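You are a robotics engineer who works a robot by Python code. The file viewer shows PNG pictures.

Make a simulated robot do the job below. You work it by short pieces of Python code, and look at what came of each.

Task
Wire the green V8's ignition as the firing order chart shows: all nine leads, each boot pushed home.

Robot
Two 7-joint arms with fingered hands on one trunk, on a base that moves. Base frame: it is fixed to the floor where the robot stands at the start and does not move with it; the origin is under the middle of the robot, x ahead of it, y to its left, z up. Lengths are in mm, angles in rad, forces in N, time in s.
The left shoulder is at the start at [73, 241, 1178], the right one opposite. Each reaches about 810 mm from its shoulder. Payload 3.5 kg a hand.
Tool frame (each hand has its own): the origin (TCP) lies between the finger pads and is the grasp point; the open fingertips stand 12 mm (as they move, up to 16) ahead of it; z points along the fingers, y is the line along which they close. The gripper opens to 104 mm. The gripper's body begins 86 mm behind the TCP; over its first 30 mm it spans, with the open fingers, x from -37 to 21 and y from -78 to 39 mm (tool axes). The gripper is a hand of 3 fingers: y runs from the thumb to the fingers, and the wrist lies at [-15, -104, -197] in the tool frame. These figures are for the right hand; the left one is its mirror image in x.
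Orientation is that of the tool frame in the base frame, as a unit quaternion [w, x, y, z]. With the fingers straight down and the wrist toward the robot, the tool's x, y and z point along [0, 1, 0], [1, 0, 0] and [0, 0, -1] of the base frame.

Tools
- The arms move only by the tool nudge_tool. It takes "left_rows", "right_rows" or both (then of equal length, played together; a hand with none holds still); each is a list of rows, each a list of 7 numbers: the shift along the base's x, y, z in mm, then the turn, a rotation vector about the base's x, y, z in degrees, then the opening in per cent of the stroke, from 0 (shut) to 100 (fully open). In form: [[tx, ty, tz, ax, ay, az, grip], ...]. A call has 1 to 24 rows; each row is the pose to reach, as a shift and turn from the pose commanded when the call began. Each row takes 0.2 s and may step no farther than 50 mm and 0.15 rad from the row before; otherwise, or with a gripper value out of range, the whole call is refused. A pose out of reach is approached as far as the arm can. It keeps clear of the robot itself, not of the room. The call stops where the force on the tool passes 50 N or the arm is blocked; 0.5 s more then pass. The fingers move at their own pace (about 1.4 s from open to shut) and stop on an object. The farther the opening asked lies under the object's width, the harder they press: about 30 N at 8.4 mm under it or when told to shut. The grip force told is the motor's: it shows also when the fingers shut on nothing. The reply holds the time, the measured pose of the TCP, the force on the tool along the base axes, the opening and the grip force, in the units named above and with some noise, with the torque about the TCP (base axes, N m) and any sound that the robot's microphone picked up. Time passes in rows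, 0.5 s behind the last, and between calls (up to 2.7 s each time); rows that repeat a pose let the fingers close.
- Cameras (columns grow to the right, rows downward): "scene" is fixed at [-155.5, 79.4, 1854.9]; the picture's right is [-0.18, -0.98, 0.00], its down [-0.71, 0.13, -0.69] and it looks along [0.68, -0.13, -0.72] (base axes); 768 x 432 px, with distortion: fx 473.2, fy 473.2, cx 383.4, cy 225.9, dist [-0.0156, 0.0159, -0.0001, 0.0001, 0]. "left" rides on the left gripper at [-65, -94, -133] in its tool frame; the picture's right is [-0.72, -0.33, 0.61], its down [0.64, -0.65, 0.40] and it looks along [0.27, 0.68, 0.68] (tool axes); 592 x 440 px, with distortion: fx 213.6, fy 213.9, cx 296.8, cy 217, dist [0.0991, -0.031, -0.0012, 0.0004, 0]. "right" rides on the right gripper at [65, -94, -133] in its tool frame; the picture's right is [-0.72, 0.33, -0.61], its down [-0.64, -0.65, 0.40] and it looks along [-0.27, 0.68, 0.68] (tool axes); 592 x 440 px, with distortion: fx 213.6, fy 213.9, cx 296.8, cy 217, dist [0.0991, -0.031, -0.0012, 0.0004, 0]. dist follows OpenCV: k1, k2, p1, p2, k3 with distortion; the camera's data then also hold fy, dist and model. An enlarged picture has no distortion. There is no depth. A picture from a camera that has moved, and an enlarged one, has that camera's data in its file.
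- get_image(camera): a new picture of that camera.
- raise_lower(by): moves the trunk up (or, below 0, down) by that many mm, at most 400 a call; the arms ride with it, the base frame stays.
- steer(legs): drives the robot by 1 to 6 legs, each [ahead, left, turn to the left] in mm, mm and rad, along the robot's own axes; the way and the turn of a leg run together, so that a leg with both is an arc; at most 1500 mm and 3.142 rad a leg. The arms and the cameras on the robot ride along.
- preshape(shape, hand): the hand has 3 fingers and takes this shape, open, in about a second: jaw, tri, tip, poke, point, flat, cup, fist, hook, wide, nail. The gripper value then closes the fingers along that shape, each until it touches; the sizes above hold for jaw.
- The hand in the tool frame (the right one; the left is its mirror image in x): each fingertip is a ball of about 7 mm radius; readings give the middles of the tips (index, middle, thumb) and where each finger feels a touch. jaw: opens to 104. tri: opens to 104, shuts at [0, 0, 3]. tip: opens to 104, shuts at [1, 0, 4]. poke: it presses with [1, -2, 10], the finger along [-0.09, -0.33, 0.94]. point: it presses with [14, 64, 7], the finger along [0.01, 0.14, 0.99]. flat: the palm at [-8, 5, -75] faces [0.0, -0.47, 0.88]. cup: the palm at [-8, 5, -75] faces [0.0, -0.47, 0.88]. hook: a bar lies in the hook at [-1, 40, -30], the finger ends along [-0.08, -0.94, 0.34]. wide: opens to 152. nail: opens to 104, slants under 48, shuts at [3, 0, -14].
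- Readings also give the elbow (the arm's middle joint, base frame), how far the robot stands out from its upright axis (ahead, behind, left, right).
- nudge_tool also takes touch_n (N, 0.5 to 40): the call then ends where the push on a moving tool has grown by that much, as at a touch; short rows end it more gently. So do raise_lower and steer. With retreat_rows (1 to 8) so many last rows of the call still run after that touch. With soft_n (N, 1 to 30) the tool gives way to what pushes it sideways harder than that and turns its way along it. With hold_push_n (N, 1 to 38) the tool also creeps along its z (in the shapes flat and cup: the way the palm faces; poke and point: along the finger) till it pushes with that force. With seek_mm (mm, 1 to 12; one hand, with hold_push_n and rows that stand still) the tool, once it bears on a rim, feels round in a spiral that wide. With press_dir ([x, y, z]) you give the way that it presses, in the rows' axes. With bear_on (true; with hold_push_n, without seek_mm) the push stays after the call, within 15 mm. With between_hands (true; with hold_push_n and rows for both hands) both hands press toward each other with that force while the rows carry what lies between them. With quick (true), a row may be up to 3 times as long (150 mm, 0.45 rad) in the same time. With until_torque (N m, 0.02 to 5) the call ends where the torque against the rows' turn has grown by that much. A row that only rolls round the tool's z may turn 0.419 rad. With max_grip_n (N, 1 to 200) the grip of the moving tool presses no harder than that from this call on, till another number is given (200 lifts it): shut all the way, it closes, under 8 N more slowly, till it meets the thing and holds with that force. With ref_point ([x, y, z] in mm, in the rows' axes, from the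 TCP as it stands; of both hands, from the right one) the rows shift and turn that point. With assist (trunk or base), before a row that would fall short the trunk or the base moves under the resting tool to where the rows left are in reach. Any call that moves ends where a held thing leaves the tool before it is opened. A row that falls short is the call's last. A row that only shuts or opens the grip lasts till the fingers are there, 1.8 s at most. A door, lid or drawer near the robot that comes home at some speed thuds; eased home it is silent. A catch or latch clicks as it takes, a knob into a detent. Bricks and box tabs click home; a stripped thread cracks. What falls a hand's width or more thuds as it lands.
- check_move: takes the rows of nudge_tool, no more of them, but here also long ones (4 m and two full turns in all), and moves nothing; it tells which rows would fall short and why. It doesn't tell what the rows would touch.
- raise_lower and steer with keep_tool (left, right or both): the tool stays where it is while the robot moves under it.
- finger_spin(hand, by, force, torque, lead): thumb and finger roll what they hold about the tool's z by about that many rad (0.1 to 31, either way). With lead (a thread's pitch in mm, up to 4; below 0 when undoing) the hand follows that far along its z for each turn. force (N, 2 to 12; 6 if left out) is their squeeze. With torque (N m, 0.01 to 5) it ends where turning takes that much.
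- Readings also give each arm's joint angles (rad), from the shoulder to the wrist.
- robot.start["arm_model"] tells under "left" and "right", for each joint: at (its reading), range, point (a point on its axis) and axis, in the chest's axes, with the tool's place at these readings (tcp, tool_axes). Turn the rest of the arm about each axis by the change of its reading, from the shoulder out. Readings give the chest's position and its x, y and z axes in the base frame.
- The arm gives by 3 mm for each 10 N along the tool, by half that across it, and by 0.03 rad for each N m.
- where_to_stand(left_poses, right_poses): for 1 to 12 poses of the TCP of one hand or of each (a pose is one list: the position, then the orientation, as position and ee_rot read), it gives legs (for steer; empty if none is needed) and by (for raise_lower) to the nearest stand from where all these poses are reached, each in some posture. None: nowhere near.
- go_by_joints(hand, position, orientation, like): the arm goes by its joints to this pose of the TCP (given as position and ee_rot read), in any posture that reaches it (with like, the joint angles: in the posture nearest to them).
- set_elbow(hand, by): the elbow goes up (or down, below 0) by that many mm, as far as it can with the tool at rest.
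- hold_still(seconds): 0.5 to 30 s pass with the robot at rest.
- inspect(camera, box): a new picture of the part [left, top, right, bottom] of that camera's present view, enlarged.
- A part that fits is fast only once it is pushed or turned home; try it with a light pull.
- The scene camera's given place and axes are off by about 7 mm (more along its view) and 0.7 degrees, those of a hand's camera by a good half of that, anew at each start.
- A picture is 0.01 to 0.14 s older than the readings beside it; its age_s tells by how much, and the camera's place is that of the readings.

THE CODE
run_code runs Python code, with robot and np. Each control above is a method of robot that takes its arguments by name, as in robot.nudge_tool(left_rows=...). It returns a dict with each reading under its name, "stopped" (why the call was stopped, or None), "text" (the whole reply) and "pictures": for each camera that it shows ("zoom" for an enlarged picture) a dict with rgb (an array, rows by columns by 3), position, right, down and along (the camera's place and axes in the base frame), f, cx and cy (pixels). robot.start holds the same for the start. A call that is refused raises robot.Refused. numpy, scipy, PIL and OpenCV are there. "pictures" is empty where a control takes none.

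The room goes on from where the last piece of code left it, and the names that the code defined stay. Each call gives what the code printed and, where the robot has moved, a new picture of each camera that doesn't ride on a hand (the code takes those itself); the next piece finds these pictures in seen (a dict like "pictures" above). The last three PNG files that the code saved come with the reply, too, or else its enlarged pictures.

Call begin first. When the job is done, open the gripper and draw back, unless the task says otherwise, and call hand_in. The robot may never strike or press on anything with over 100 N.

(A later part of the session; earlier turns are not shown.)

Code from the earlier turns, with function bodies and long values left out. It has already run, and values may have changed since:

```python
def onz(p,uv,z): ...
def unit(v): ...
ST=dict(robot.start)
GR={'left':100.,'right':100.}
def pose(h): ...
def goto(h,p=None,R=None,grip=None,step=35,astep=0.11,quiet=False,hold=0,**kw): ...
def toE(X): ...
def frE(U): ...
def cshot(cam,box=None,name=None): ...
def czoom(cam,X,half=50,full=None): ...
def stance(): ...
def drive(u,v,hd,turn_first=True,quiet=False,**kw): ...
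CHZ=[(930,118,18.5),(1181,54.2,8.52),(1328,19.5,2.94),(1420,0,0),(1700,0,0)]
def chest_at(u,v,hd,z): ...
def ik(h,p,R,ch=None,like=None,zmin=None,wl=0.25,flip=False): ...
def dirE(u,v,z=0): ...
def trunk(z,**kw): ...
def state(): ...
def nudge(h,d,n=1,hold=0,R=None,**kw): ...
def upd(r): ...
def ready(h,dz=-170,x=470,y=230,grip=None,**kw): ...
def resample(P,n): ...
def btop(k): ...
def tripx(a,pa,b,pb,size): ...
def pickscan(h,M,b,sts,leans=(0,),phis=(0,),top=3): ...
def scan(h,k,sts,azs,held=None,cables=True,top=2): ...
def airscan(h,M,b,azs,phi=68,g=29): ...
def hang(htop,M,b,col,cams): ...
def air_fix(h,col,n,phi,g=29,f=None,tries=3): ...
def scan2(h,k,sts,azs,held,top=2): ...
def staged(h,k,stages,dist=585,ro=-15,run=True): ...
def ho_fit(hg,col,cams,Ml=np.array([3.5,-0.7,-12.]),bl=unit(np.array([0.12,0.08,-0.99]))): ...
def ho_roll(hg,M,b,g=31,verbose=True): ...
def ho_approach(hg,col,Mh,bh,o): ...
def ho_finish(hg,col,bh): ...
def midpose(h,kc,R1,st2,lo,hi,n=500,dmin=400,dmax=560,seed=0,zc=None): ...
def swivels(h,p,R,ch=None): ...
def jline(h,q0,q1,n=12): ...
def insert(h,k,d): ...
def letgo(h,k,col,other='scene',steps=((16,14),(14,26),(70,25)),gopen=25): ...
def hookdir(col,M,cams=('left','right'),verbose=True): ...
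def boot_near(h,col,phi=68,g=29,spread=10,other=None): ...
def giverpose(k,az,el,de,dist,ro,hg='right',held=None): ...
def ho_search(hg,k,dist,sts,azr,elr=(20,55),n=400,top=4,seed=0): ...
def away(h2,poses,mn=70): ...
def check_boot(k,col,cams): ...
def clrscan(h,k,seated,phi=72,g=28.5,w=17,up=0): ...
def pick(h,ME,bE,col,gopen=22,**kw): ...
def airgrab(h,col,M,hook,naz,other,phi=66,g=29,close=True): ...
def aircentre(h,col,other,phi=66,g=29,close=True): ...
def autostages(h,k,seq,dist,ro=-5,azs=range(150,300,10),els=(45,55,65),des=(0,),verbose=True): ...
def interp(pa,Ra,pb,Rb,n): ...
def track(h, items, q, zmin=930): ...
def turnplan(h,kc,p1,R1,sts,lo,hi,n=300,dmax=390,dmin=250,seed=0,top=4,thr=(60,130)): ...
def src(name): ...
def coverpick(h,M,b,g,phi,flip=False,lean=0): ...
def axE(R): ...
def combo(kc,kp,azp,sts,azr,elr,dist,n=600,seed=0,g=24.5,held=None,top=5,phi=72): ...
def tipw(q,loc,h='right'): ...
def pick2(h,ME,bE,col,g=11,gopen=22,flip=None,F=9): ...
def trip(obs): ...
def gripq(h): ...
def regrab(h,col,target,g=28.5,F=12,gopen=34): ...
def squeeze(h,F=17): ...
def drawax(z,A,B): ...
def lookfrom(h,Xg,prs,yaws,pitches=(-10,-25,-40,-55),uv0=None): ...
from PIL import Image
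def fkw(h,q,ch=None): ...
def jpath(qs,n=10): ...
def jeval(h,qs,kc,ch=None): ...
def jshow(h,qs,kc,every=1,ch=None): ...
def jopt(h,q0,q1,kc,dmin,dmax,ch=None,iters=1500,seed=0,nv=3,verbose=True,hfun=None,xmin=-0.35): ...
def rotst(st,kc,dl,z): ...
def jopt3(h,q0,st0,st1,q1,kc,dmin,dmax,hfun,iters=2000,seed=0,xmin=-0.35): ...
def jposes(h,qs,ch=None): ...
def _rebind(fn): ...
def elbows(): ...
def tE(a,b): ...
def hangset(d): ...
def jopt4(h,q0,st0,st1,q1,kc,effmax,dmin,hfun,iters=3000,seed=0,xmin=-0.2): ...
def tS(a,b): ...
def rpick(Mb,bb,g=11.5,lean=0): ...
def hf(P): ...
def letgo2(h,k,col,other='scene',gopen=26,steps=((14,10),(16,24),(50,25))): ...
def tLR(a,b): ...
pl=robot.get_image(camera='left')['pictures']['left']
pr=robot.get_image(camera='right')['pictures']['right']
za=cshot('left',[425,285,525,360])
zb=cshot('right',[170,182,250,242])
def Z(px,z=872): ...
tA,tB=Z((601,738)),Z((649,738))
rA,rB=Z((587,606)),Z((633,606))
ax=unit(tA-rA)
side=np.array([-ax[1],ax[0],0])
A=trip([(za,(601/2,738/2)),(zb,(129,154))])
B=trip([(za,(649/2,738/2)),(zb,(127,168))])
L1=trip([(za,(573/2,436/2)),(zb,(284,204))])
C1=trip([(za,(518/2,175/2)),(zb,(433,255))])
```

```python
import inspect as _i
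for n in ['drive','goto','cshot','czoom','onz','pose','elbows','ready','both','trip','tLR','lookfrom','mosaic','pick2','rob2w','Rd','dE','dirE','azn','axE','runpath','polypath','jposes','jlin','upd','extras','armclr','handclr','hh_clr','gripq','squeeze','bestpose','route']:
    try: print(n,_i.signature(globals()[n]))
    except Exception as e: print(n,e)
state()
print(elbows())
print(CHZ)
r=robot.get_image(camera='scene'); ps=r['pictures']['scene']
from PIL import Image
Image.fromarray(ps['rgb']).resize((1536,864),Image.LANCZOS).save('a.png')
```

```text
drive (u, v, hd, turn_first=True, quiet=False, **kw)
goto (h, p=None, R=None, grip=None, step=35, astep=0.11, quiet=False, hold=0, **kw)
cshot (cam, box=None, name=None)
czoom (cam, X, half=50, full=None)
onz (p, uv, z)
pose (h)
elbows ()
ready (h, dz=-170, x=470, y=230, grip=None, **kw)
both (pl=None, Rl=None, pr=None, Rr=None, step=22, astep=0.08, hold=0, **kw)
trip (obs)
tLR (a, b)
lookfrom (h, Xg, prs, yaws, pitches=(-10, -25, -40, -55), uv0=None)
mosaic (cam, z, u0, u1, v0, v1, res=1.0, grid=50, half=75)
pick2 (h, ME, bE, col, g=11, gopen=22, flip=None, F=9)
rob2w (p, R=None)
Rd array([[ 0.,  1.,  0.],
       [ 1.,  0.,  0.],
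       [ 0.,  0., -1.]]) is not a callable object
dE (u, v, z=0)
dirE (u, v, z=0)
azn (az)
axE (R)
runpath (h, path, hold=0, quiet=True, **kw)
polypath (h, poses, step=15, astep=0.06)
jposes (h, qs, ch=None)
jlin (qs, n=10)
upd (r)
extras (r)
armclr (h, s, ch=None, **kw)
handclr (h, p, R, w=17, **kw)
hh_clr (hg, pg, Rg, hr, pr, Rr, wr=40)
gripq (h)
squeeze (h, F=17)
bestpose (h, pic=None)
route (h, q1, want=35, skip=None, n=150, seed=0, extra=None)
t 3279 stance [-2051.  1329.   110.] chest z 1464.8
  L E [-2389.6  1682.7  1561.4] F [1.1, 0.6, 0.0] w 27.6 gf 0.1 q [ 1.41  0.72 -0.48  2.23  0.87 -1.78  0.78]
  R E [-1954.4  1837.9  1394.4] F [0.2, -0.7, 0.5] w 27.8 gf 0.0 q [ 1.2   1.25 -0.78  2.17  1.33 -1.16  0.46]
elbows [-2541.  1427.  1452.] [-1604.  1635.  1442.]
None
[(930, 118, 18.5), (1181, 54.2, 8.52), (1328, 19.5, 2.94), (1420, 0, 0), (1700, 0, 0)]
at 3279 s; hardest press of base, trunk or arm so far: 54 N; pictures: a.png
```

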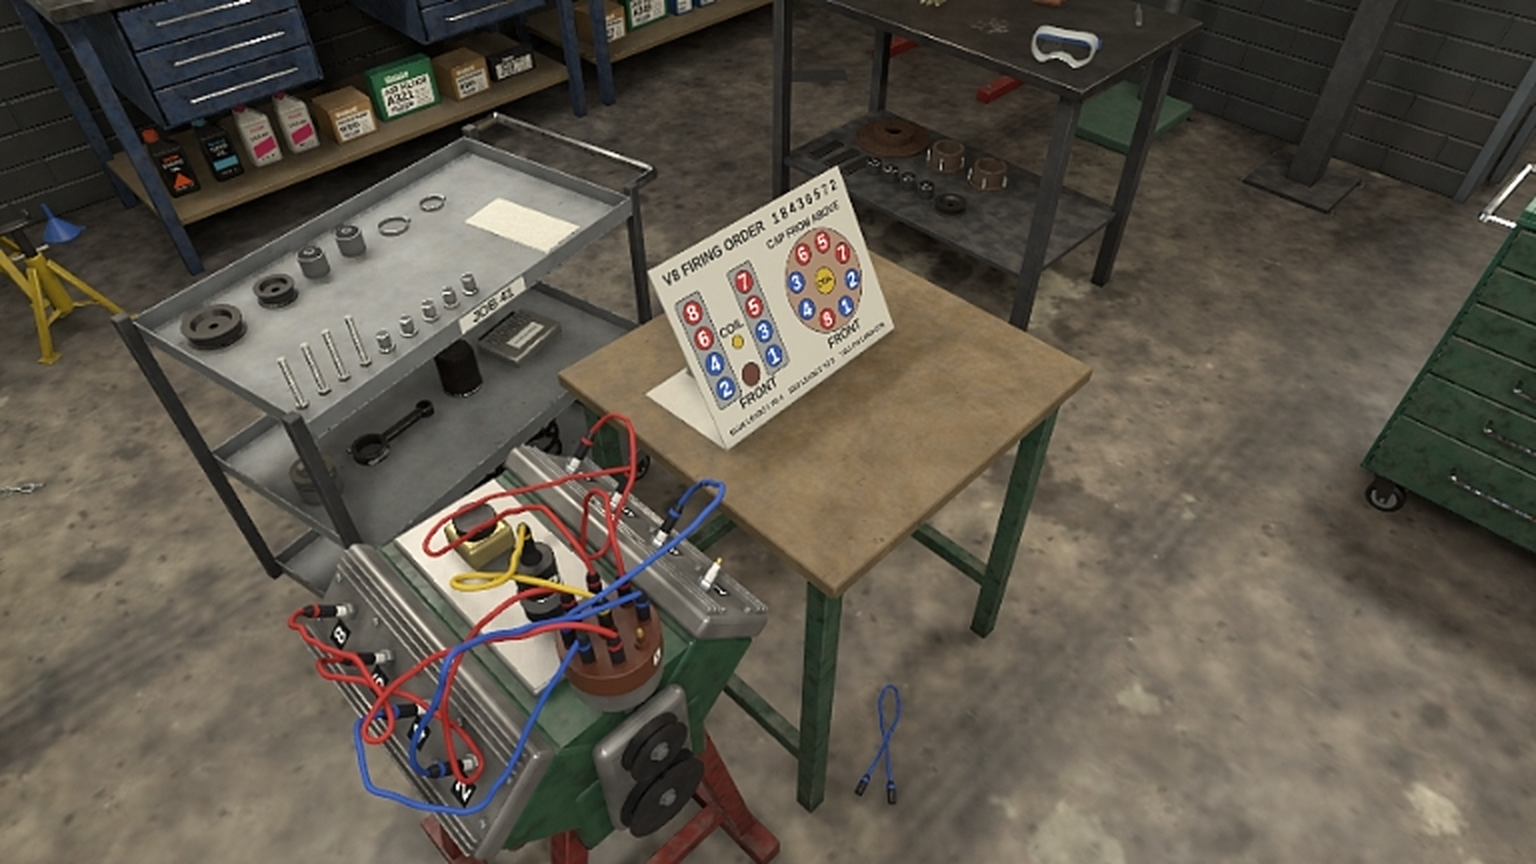

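```python
pl=robot.get_image(camera='left')['pictures']['left']; pr=robot.get_image(camera='right')['pictures']['right']
Image.fromarray(pl['rgb']).resize((1184,880),Image.LANCZOS).save('a.png')
Image.fromarray(pr['rgb']).resize((1184,880),Image.LANCZOS).save('b.png')
print(ST['text'] if 'text' in ST else '')
```

```text
time_s: 3279.0
left_position: [-2435.1, 200.5, 1561.4]
left_ee_rot: [-0.111, -0.359, 0.884, 0.278]
left_contact_force: [1.1, 0.6, 0.0]
left_wrist_torque: [-0.01, 0.02, 0.0]
left_grip_width: 27.6
left_grip_force: 0.1
left_shape: tri
left_fingertips: [[-9.0, 20.0, 3.9], [8.9, 21.4, 4.9], [0.3, -22.0, 4.0]]
left_joint angles: [1.412, 0.723, -0.482, 2.234, 0.871, -1.78, 0.784]
left_elbow: [-2418.0, -96.1, 1451.7]
right_position: [-2160.2, 571.8, 1394.4]
right_ee_rot: [-0.085, -0.63, 0.765, 0.101]
right_contact_force: [0.2, -0.7, 0.5]
right_wrist_torque: [-0.01, -0.02, -0.02]
right_grip_width: 27.8
right_grip_force: 0.0
right_shape: tip
right_fingertips: [[-0.3, 22.6, 4.8], [-9.6, -2.7, -47.1], [0.0, -21.8, 3.6]]
right_joint angles: [1.204, 1.255, -0.778, 2.168, 1.333, -1.164, 0.461]
right_elbow: [-1756.2, 598.1, 1442.2]
trunk travel left (down, up): [-558.0, 196.0]
robot x, y, heading: [-1957.5, 95.5, 2.506]
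stands out: [487.0, 240.0, 503.0, 595.0]
chest position: [-1956.8, 99.7, 1464.8]
chest axes: [[-0.8079, 0.5893, -0.0109], [-0.5893, -0.8079, 0.0005], [-0.0085, 0.0068, 0.9999]]
hardest press of base, trunk or arm so far: 54 N
stops so far: 2, the hardest at 52 N
at 3279 s; hardest press of base, trunk or arm so far: 54 N; pictures: a.png, b.png
```

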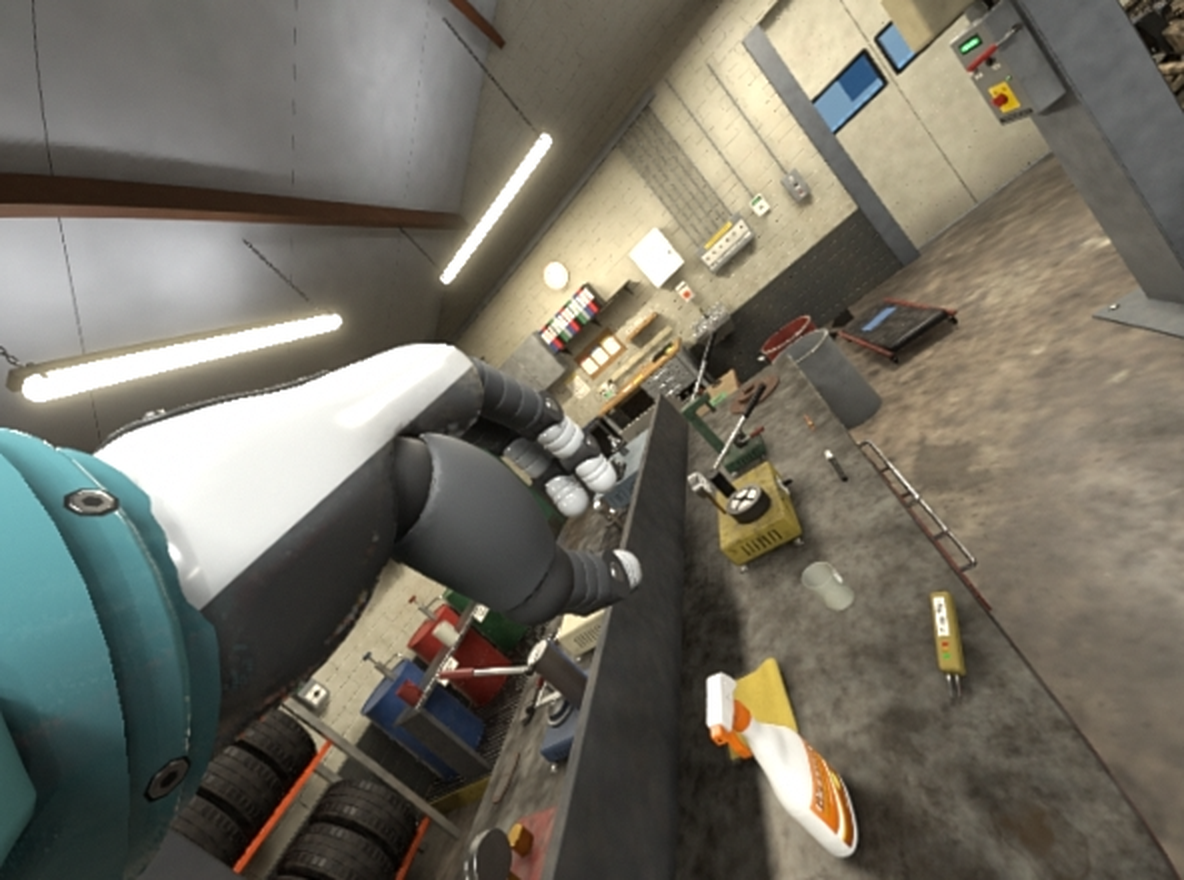

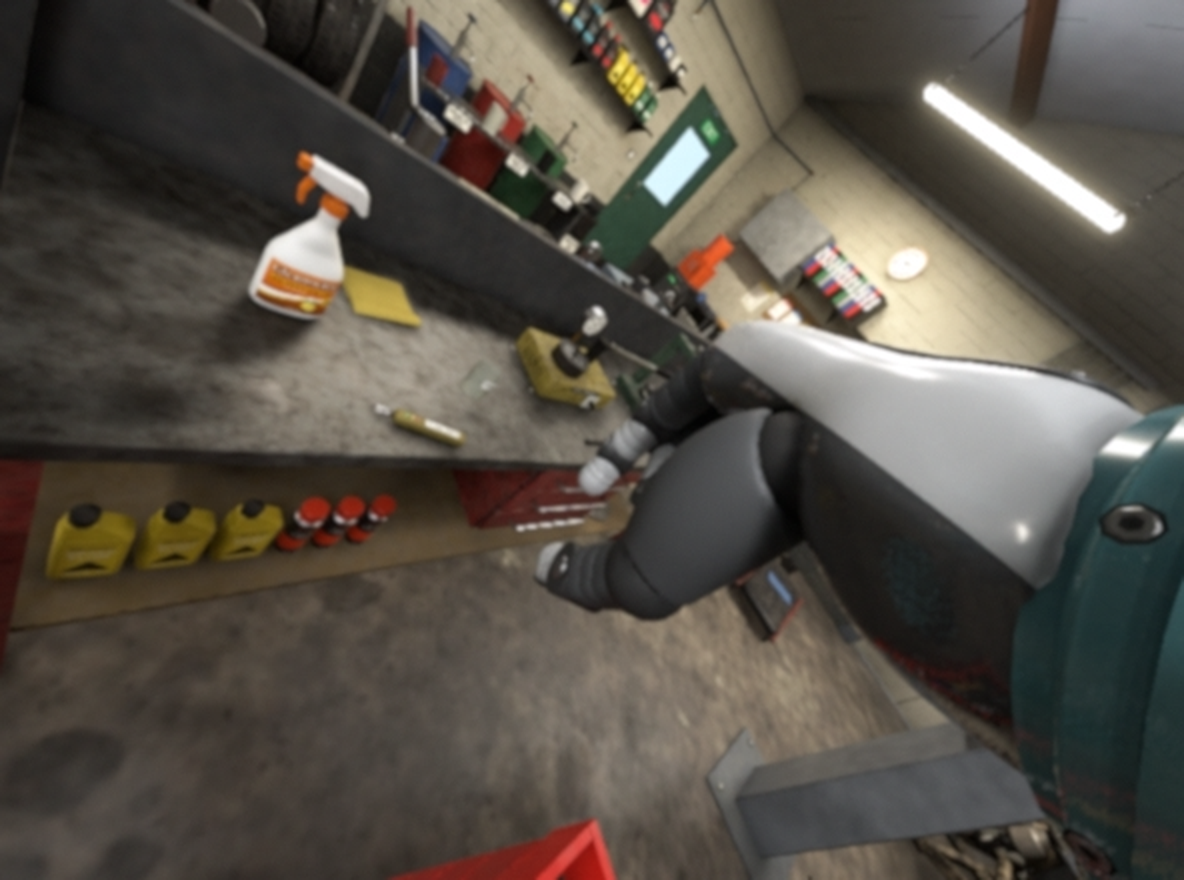

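```python
drive(-2125,1440,150)
state(); elbows()
TP=np.array([-2429,2074,888.]); TR=np.array([-2372,2240,889.])
ta=(TP-TR); ta[2]=0; ta/=np.linalg.norm(ta); print(ta)
G=TP-ta*80
yE=np.array([ta[1],-ta[0],0]); print('y',yE)
y=dirE(*yE); z=np.array([0,0,-1.]); Rg=np.c_[np.cross(y,z),y,z]
s_=stance()
for cz in (1200,1260,1320,1380):
    ch=chest_at(*s_,cz)
    for dz in (0,100,200):
        s=ik('right',frE(G+[0,0,dz]),Rg,ch=ch,zmin=1080)
        print(cz,dz,None if s is None else {k:(np.round(v,2) if k!='elbow' else toE(v).round()) for k,v in s.items()})
```

```text
stance [-2122.372  1433.944  -209.585] stop None t 3282.6 [('hardest press of base, trunk or arm so far', '54 N'), ('stops so far', '2, the hardest at 52 N')]
t 3283 stance [-2122.  1434.  -210.] chest z 1465.0
  L E [-2612.9  1483.3  1560.7] F [-0.2, -0.3, 0.2] w 27.6 gf 0.1 q [ 1.41  0.72 -0.48  2.23  0.87 -1.78  0.78]
  R E [-2382.3  1884.4  1394.3] F [-0.7, 0.3, 0.1] w 27.8 gf 0.0 q [ 1.2   1.25 -0.78  2.17  1.33 -1.16  0.46]
elbows [-2559.  1191.  1448.] [-1983.  1957.  1440.]
[-0.325 -0.946  0.   ]
y [-0.946  0.325  0.   ]
1200 0 {'q': array([ 0.95,  0.97, -0.65,  1.12,  1.27, -0.99, -0.28]), 'score': np.float64(0.44), 'marg': np.float64(0.77), 'clr': np.float64(253.46), 'elbow': array([-2078.,  1959.,  1086.]), 'wrist': array([-2609.27,   622.18,  1085.32])}
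1200 100 {'q': array([ 0.99,  0.85, -0.23,  1.21,  1.  , -1.4 , -0.3 ]), 'score': np.float64(0.44), 'marg': np.float64(0.61), 'clr': np.float64(241.81), 'elbow': array([-2105.,  1955.,  1084.]), 'wrist': array([-2609.27,   622.18,  1185.32])}
1200 200 {'q': array([ 1.3 ,  0.9 , -0.4 ,  1.16,  1.07, -1.54, -0.24]), 'score': np.float64(0.44), 'marg': np.float64(0.46), 'clr': np.float64(251.4), 'elbow': array([-2118.,  1971.,  1143.]), 'wrist': array([-2609.27,   622.18,  1285.32])}
1260 0 {'q': array([ 0.83,  0.71, -0.3 ,  0.88,  1.03, -1.01, -0.52]), 'score': np.float64(0.45), 'marg': np.float64(0.53), 'clr': np.float64(213.31), 'elbow': array([-2111.,  1923.,  1102.]), 'wrist': array([-2609.27,   622.18,  1085.32])}
1260 100 {'q': array([ 0.88,  0.68, -0.05,  1.08,  0.82, -1.34, -0.45]), 'score': np.float64(0.45), 'marg': np.float64(0.67), 'clr': np.float64(214.56), 'elbow': array([-2121.,  1927.,  1112.]), 'wrist': array([-2609.27,   622.18,  1185.32])}
1260 200 {'q': array([ 1.09,  0.7 , -0.07,  1.12,  0.79, -1.56, -0.39]), 'score': np.float64(0.45), 'marg': np.float64(0.45), 'clr': np.float64(225.36), 'elbow': array([-2138.,  1942.,  1155.]), 'wrist': array([-2609.27,   622.18,  1285.32])}
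1320 0 {'q': array([ 1.1 ,  0.61, -1.18,  0.26,  1.94, -0.69, -0.93]), 'score': np.float64(-0.1), 'marg': np.float64(-0.09), 'clr': np.float64(196.49), 'elbow': array([-2167.,  1910.,  1197.]), 'wrist': array([-2609.27,   622.18,  1085.32])}
1320 100 {'q': array([ 0.87,  0.69, -0.24,  0.87,  0.95, -1.11, -0.51]), 'score': np.float64(0.45), 'marg': np.float64(0.52), 'clr': np.float64(211.57), 'elbow': array([-2115.,  1920.,  1176.]), 'wrist': array([-2609.27,   622.18,  1185.32])}
1320 200 {'q': array([ 0.98,  0.68, -0.11,  1.02,  0.82, -1.39, -0.44]), 'score': np.float64(0.45), 'marg': np.float64(0.62), 'clr': np.float64(217.97), 'elbow': array([-2125.,  1928.,  1199.]), 'wrist': array([-2609.27,   622.18,  1285.32])}
1380 0 None
1380 100 {'q': array([ 1.11,  0.7 , -1.18,  0.45,  1.79, -0.73, -0.72]), 'score': np.float64(0.1), 'marg': np.float64(0.1), 'clr': np.float64(211.0), 'elbow': array([-2138.,  1919.,  1274.]), 'wrist': array([-2609.27,   622.18,  1185.32])}
1380 200 {'q': array([ 0.94,  0.69, -0.28,  0.84,  0.94, -1.17, -0.49]), 'score': np.float64(0.45), 'marg': np.float64(0.49), 'clr': np.float64(214.84), 'elbow': array([-2115.,  1921.,  1258.]), 'wrist': array([-2609.27,   622.18,  1285.32])}
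at 3283 s; hardest press of base, trunk or arm so far: 54 N; pictures: scene
```

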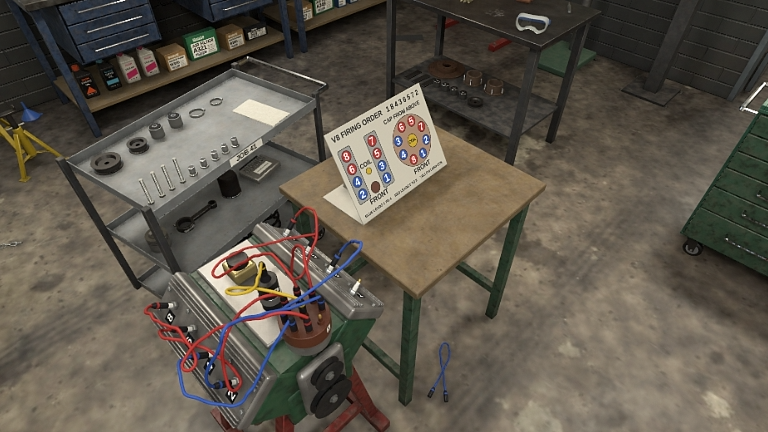

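```python
trunk(1255)
upd(robot.preshape(shape='tri',hand='right')); GR['right']=55
goto('right',frE(G+[0,0,150]),Rg,grip=55)
state(); elbows(); print(ST['stands out'])
pr=robot.get_image(camera='right')['pictures']['right']
Image.fromarray(pr['rgb']).resize((1184,880),Image.LANCZOS).save('b.png')
pz=czoom('right',frE(G),half=70)
print(type(pz), pz.keys() if isinstance(pz,dict) else '')
Image.fromarray(pz['rgb']).save('a.png')
```

```text
* hardest press of base, trunk or arm so far 54 N
  * stops so far 2, the hardest at 52 N
t=3288.9 stop=None
  R p=[-2708.0, 582.3, 1037.3] F=[0.7, 0.0, -0.1] w=57.6 gf=0.1 q=[1.12, 0.95, -0.62, 1.09, 1.23, -1.22, -0.26]
  * right joints allow a turn about the tool's z of: [2.094, -0.524]
  * hardest press of base, trunk or arm so far: 54 N
  * stops so far: 2, the hardest at 52 N
t 3289 stance [-2123.  1434.  -210.] chest z 1253.2
  L E [-2612.   1482.4  1352.3] F [0.3, 0.0, 0.2] w 27.6 gf 0.1 q [ 1.49  0.68 -0.4   2.31  0.9  -1.91  0.8 ]
  R E [-2403.5  2151.8  1037.3] F [0.7, 0.0, -0.1] w 57.6 gf 0.1 q [ 1.12  0.95 -0.62  1.09  1.23 -1.22 -0.26]
elbows [-2585.  1212.  1237.] [-2087.  1961.  1174.]
[667.0, 240.0, 495.0, 570.0]
<class 'dict'> dict_keys(['position', 'right', 'down', 'along', 'f', 'cx', 'cy', 'age_s', 'rgb', 'tool'])
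at 3289 s; hardest press of base, trunk or arm so far: 54 N; pictures: scene, b.png, a.png
```

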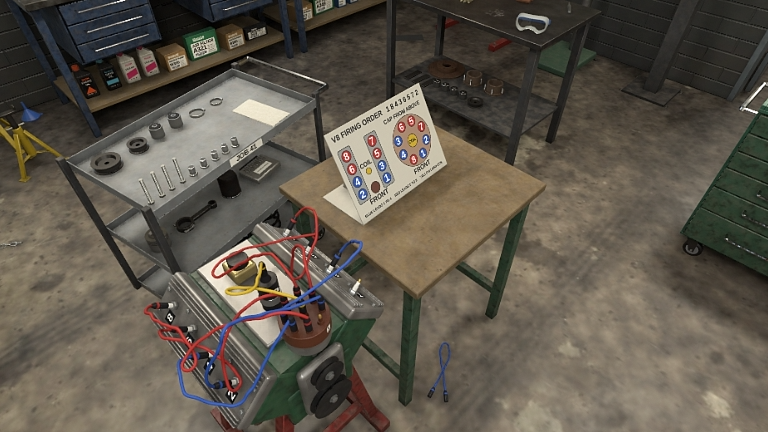

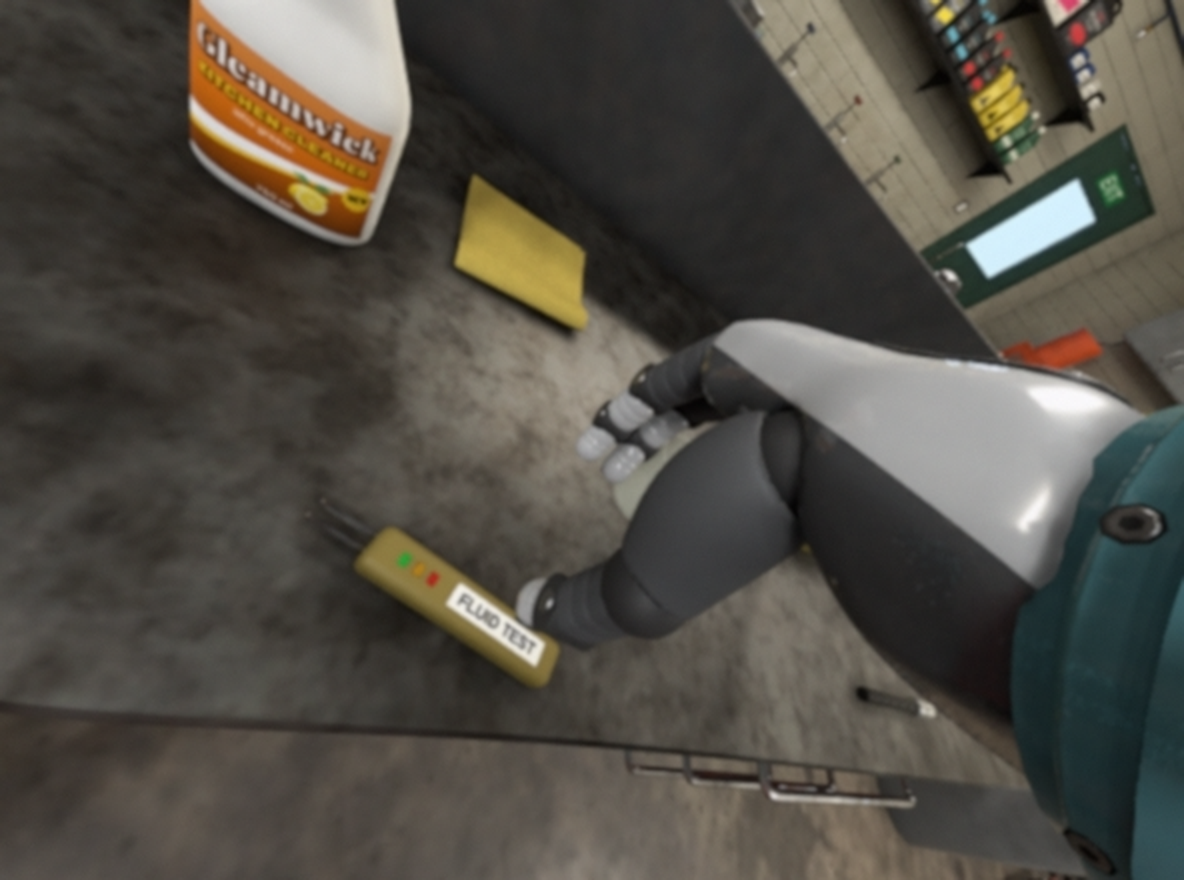

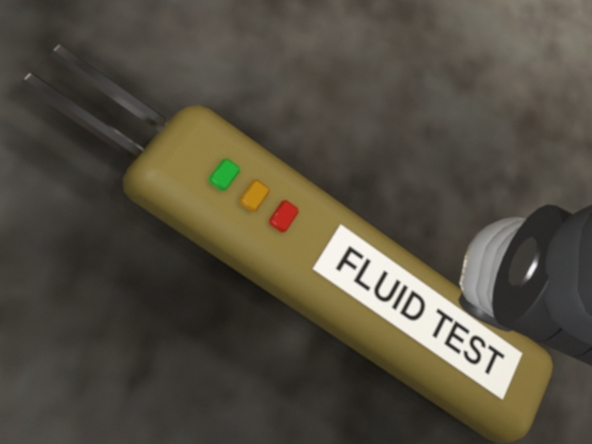

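```python
pz1=pz
goto('right',frE(G+[-45,-60,110]),Rg,quiet=True)
pz2=czoom('right',frE(G),half=85)
Image.fromarray(pz2['rgb']).resize((1184,888),Image.LANCZOS).save('a.png')
Image.fromarray(pz1['rgb']).resize((1184,888),Image.LANCZOS).save('b.png')
print(pz1['rgb'].shape,pz2['rgb'].shape)
```

```text
(444, 592, 3) (444, 592, 3)
at 3290 s; hardest press of base, trunk or arm so far: 54 N; pictures: scene, a.png, b.png
```

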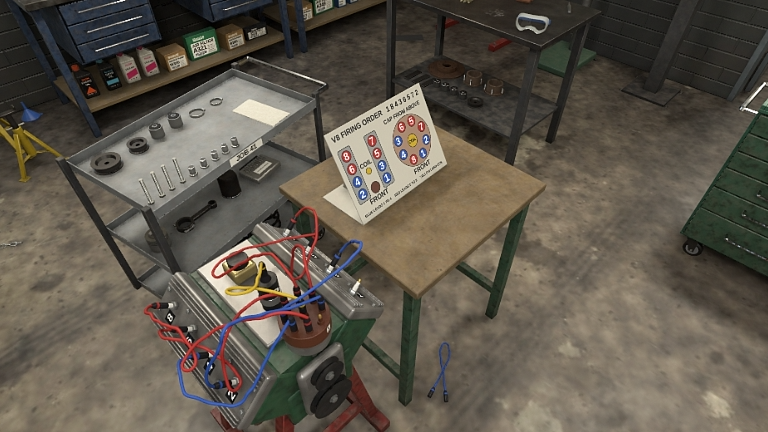

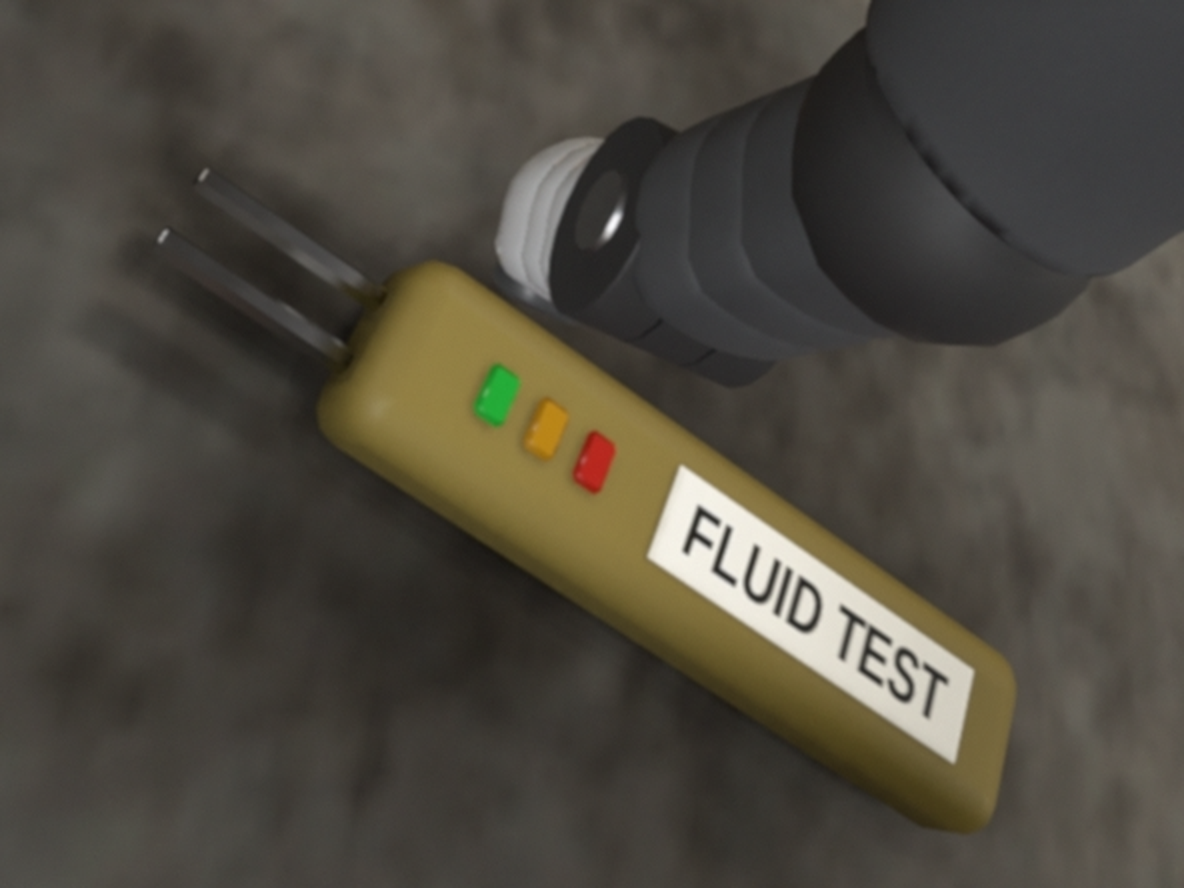

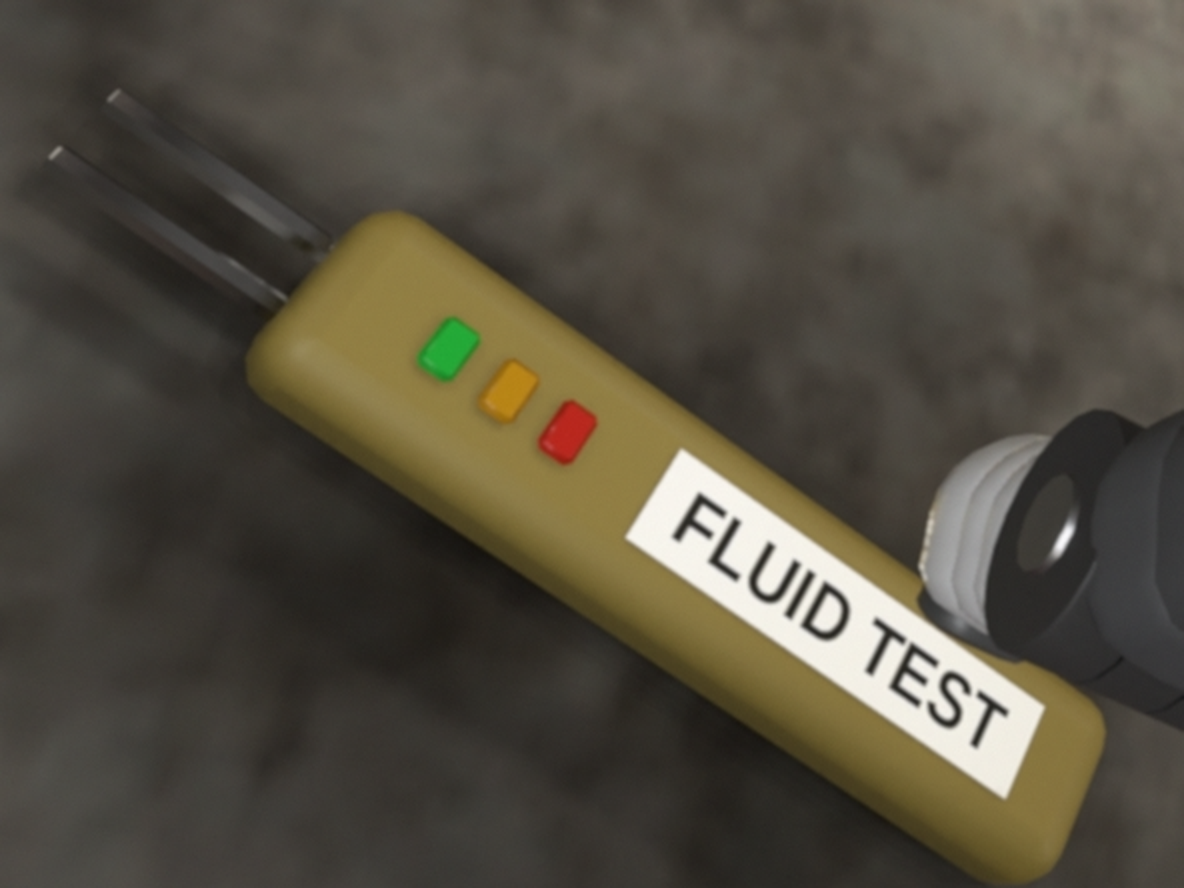

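```python
F2=dict(t1=(203,177),t2=(163,238),g=(497,394),o=(547,428),r=(595,461),l1=(681,465),l2=(647,557),l3=(955,762),l4=(974,670))
F1=dict(t1=(114,97),t2=(56,154),g=(449,348),o=(509,390),r=(568,431),l1=(682,449),l2=(626,537),l3=(1005,798),l4=(1045,707))
TF={}
for k in F1:
    o=trip([(pz1,(np.array(F1[k])+.5)/2-.5),(pz2,(np.array(F2[k])+.5)/2-.5)])
    X=o[0] if isinstance(o,tuple) else o
    TF[k]=X; print(k,toE(X).round(1),o[1:] if isinstance(o,tuple) else '')
print(np.linalg.norm(TF['t1']-TF['t2']),np.linalg.norm(TF['l1']-TF['l2']),np.linalg.norm(TF['l1']-TF['l4']))
```

```text
t1 [-2431.3  2074.3   892.3] 
t2 [-2422.   2070.9   892.4] 
g [-2408.2  2123.7   901.5] 
o [-2404.7  2133.    901.9] 
r [-2401.3  2142.3   901.8] 
l1 [-2402.7  2159.1   901.3] 
l2 [-2389.7  2154.2   901.2] 
l3 [-2365.9  2219.7   901.5] 
l4 [-2378.9  2224.9   901. ] 
9.927783853126778 13.969060886616651 69.99014309326422
at 3290 s; hardest press of base, trunk or arm so far: 54 N; pictures: none, as the robot has not moved
```

```python
TPm=(TF['t1']+TF['t2'])/2; Lr=(TF['l3']+TF['l4'])/2
tab=TPm-Lr; tab[2]=0; tab/=np.linalg.norm(tab)
TESTER_HOME=dict(tip=TPm.copy(),axis=tab.copy(),TF={k:v.copy() for k,v in TF.items()})
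y=np.array([tab[1],-tab[0],0]); z=np.array([0,0,-1.]); Rg=np.c_[np.cross(y,z),y,z]; print(axE(Rg))
Gp=TPm-tab*88; Gp[2]=897.5
goto('right',Gp+[0,0,40],Rg,grip=45,quiet=True)
r=goto('right',Gp,Rg,step=8,touch_n=3)
pz=czoom('right',Gp,half=95); Image.fromarray(pz['rgb']).resize((1184,888),Image.LANCZOS).save('a.png')
print(Gp)
```

```text
[[-0.34, -0.94, 0.0], [-0.94, 0.34, 0.0], [0.0, 0.0, -1.0]]
t=3293.0 stop=None
  R p=[-2706.6, 588.5, 898.4] F=[-0.1, -0.4, -0.4] w=46.7 gf=0.1 q=[0.91, 0.84, -0.61, 0.91, 1.23, -0.92, -0.41]
  * right joints allow a turn about the tool's z of: [1.745, -0.349]
  * hardest press of base, trunk or arm so far: 54 N
  * stops so far: 2, the hardest at 52 N
[-2704.278   589.079   897.5  ]
at 3293 s; hardest press of base, trunk or arm so far: 54 N; pictures: scene, a.png
```

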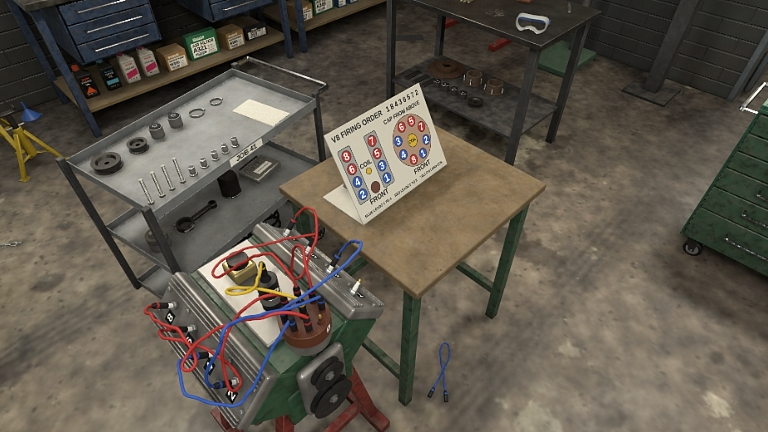

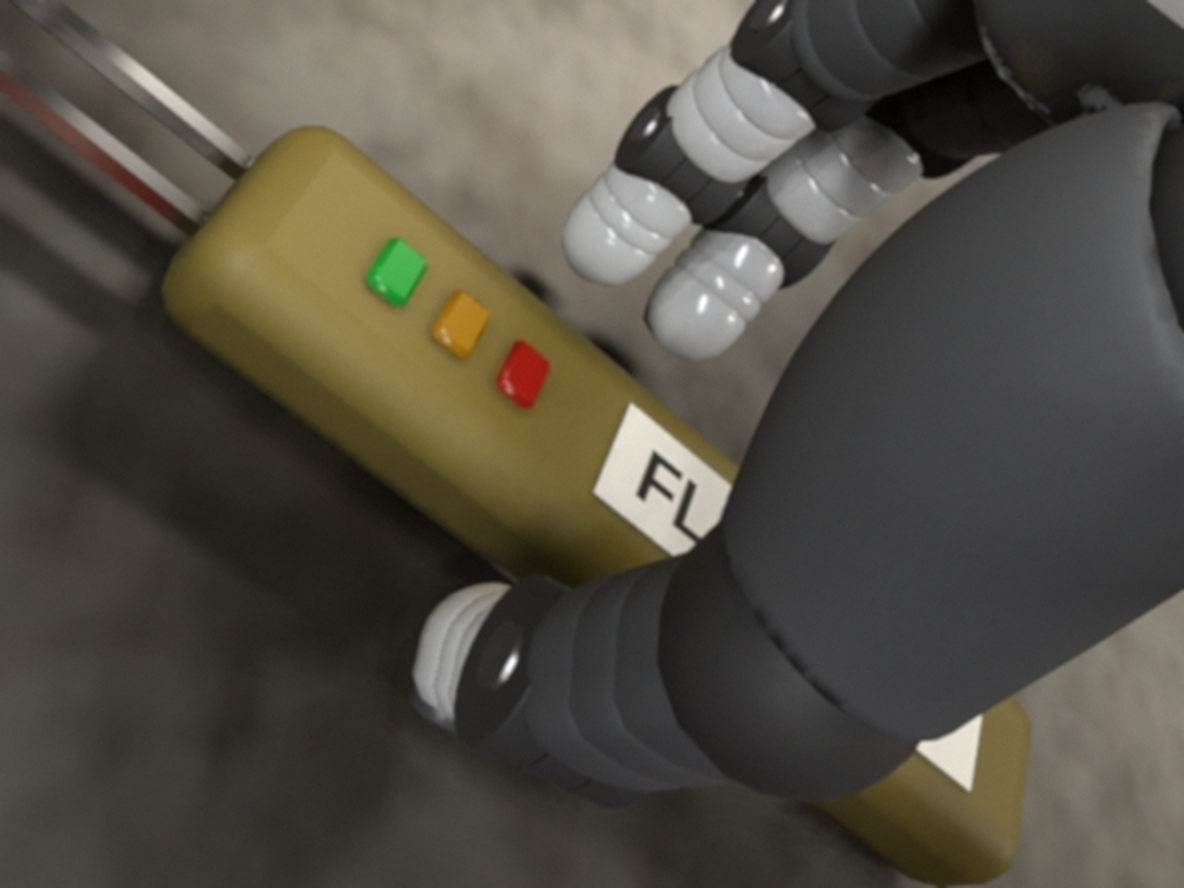

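```python
F3=dict(g=(397,270),o=(461,323),r=(523,373),l1=(632,403),l2=(593,492),l3=(970,790))
for k in F3:
    X=trip([(pz1,(np.array(F1[k])+.5)/2-.5),(pz2,(np.array(F2[k])+.5)/2-.5),(pz,(np.array(F3[k])+.5)/2-.5)])
    p,R=pose('right'); print(k,toE(X).round(1),(R.T@(X-p)).round(1))
r=nudge('right',[0,0,-12],n=12,touch_n=2); print(r['stopped'],pose('right')[0],ST['right_contact_force'],ST['right_fingertips'])
```

```text
g [-2408.3  2123.5   901.4] [33.9 -2.4 -3.2]
o [-2404.9  2132.9   901.3] [23.9 -2.4 -3. ]
r [-2401.5  2142.3   901.2] [13.9 -2.3 -2.9]
l1 [-2402.9  2158.9   901.1] [-1.2  4.7 -2.7]
l2 [-2389.8  2154.1   900.8] [-1.2 -9.2 -2.4]
l3 [-2366.1  2220.3   900.3] [-71.5  -8.8  -1.4]
stopped in row 9 (right hand): the force on the tool changed by as much as was asked; the commanded pose now lies on the row's line, as far along as the tool got [-2707.8   588.    892.2] [-0.3, -0.2, 0.7] [[8.8, 30.5, 4.3], [-8.6, 30.1, 4.4], [0.0, -30.7, 3.4]]
at 3295 s; hardest press of base, trunk or arm so far: 54 N; pictures: scene
```

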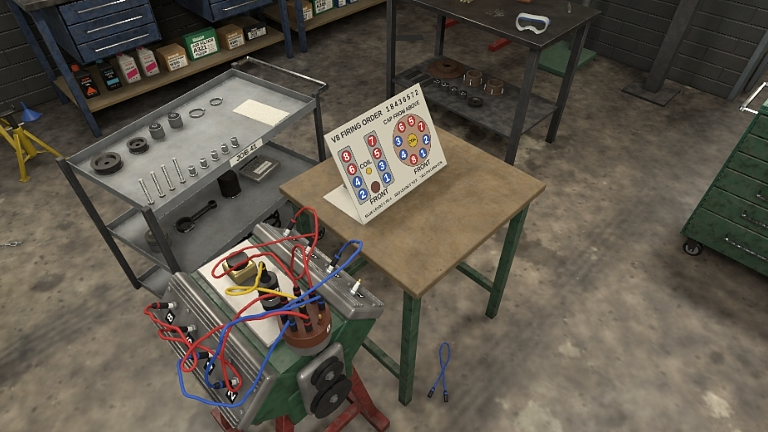

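```python
p,R=pose('right')
nudge('right',Gp-p+[0,0,-2.5],n=3,hold=2)
print(pose('right')[0]-Gp)
GR['right']=10
r=nudge('right',[0,0,0],n=1,hold=4,max_grip_n=12)
print(ST['right_grip_width'],ST['right_grip_force'],ST['right_contact_force'],ST['right_fingertips'],[ (k,v) for k,v in ST.items() if 'touch' in k or 'feel' in k])
GRASP_HOME=pose('right')
r=nudge('right',[0,0,14],n=7,hold=3,touch_n=4); print(r['text'])
pz=czoom('right',pose('right')[0],half=110); Image.fromarray(pz['rgb']).resize((1184,888),Image.LANCZOS).save('a.png')
```

```text
[ 0.178  0.221 -4.   ]
9.2 0.1 [-0.4, 0.7, -0.3] [[9.3, 13.6, 4.4], [-8.9, 12.1, 3.5], [1.8, -13.0, 3.5]] [('right_touch', None), ('left_touch', None)]
time_s: 3300.6
left_position: [-2508.1, -89.7, 1352.2]
left_ee_rot: [-0.2, -0.642, 0.705, 0.224]
left_contact_force: [0.0, 0.3, -0.2]
left_mean force: [-0.23, 0.17, 0.14]
left_wrist_torque: [0.0, -0.01, 0.01]
left_grip_width: 27.6
left_grip_force: 0.0
left_shape: tri
left_fingertips: [[-9.0, 20.0, 3.9], [8.9, 21.4, 4.9], [0.3, -22.0, 4.0]]
left_joint angles: [1.491, 0.682, -0.398, 2.314, 0.901, -1.906, 0.803]
left_elbow: [-2336.8, -299.0, 1235.8]
right_position: [-2704.2, 589.9, 908.8]
right_ee_rot: [-0.002, 0.787, -0.617, -0.002]
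right_contact_force: [-0.6, -0.4, -0.3]
right_mean force: [-0.04, 0.16, -0.05]
right_wrist_torque: [0.0, 0.02, -0.01]
right_grip_width: 9.2
right_grip_force: 0.0
right_shape: tri
right_fingertips: [[9.3, 13.6, 4.4], [-8.9, 12.1, 3.5], [1.8, -13.0, 3.5]]
right_joint angles: [0.897, 0.871, -0.6, 0.96, 1.227, -0.942, -0.379]
right_elbow: [-2329.7, 585.7, 1123.7]
right joints allow a turn about the tool's z of: [1.92, -0.349]
trunk travel left (down, up): [-348.0, 406.0]
robot x, y, heading: [-2074.9, 142.9, -3.067]
stands out: [645.0, 240.0, 495.0, 570.0]
chest position: [-2108.3, 142.2, 1253.2]
chest axes: [[-0.9927, -0.078, -0.0923], [0.0784, -0.9969, 0.0], [-0.092, -0.0072, 0.9957]]
hardest press of base, trunk or arm so far: 54 N
stops so far: 2, the hardest at 52 N
at 3301 s; hardest press of base, trunk or arm so far: 54 N; pictures: scene, a.png
```

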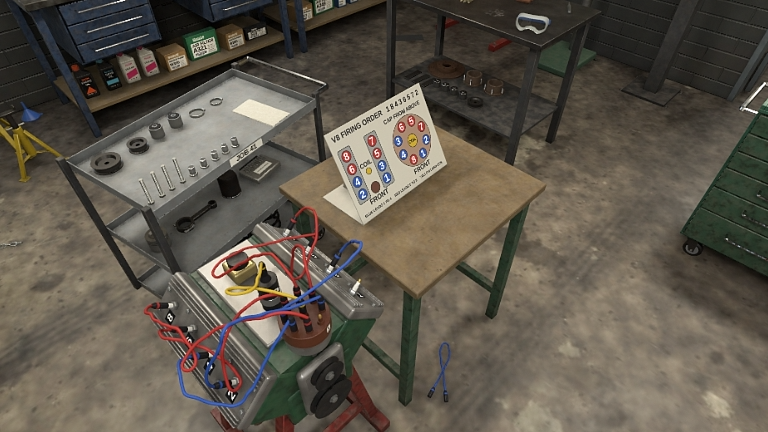

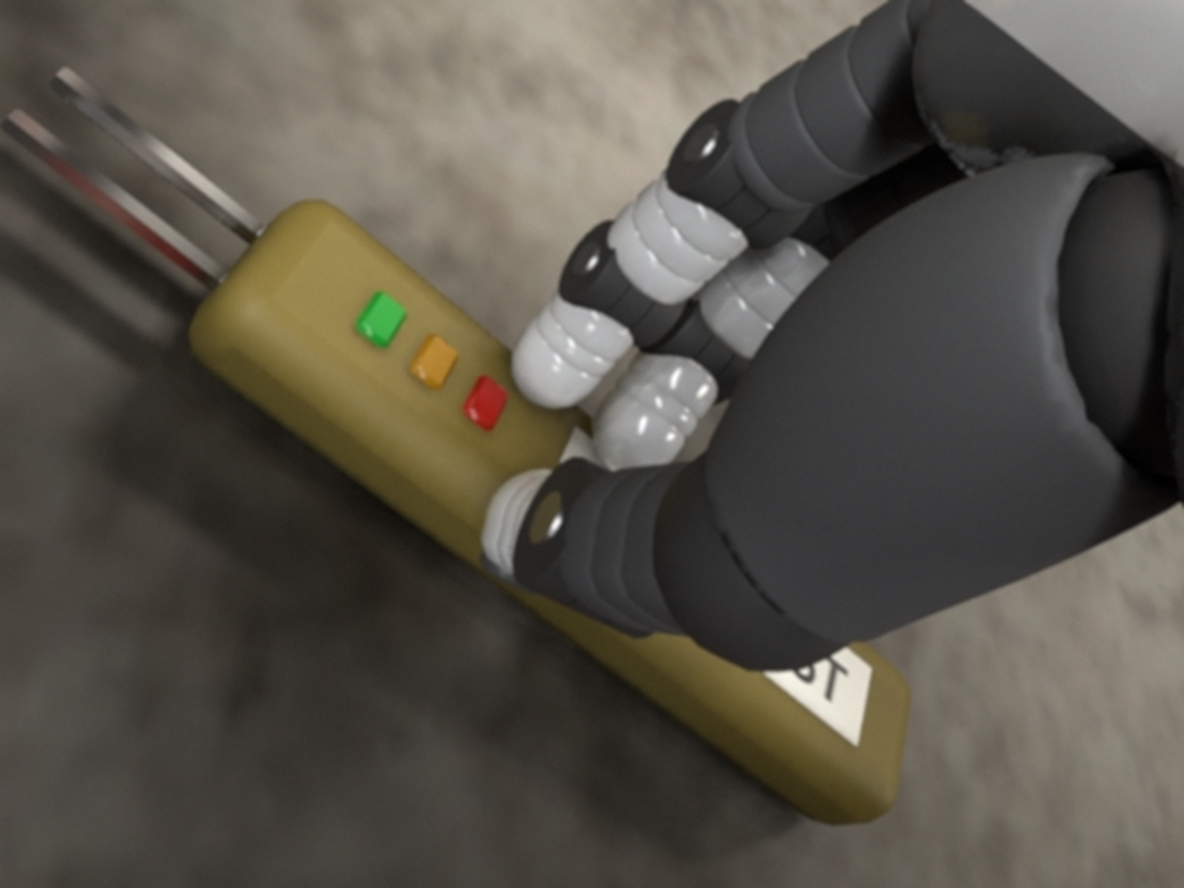

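```python
GR['right']=45
nudge('right',[0,0,200],n=7)
trunk(1465)
ready('right')
state(); elbows()
drive(-2080,1340,110)
drive(-2020,1250,60)
state(); elbows()
print(frE([0,0,0]),toE([0,0,0]))
pl=robot.get_image(camera='left')['pictures']['left']; pr=robot.get_image(camera='right')['pictures']['right']
Image.fromarray(pl['rgb']).resize((1184,880),Image.LANCZOS).save('a.png')
Image.fromarray(pr['rgb']).resize((1184,880),Image.LANCZOS).save('b.png')
```

```text
* hardest press of base, trunk or arm so far 54 N
  * stops so far 2, the hardest at 52 N
t 3308 stance [-2123.  1434.  -210.] chest z 1466.0
  L E [-2612.6  1481.5  1562.5] F [-0.6, 0.7, 0.5] w 27.6 gf 0.0 q [ 1.38  0.66 -0.42  2.23  0.83 -1.84  0.73]
  R E [-2416.2  1864.8  1295.5] F [-0.2, -0.2, -0.1] w 43.9 gf 0.0 q [ 0.56  0.76 -0.25  2.18  0.88 -1.41  0.28]
elbows [-2560.  1206.  1440.] [-2045.  1905.  1291.]
stance [-2079.68   1341.96    110.355] stop None t 3312.0 [('hardest press of base, trunk or arm so far', '54 N'), ('stops so far', '2, the hardest at 52 N')]
stance [-2020.584  1254.504    60.393] stop None t 3315.8 [('hardest press of base, trunk or arm so far', '54 N'), ('stops so far', '2, the hardest at 52 N')]
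t 3316 stance [-2021.  1255.    60.] chest z 1464.9
  L E [-1973.1  1744.1  1564. ] F [-0.4, -0.4, 0.2] w 27.6 gf 0.1 q [ 1.38  0.66 -0.42  2.23  0.83 -1.84  0.73]
  R E [-1590.2  1547.4  1296.5] F [0.1, -0.2, 0.0] w 43.9 gf 0.1 q [ 0.56  0.76 -0.25  2.18  0.88 -1.41  0.28]
elbows [-2250.  1692.  1439.] [-1556.  1174.  1288.]
[486.764 134.492   0.   ] [-479.149  159.513    0.   ]
at 3316 s; hardest press of base, trunk or arm so far: 54 N; pictures: scene, a.png, b.png
```

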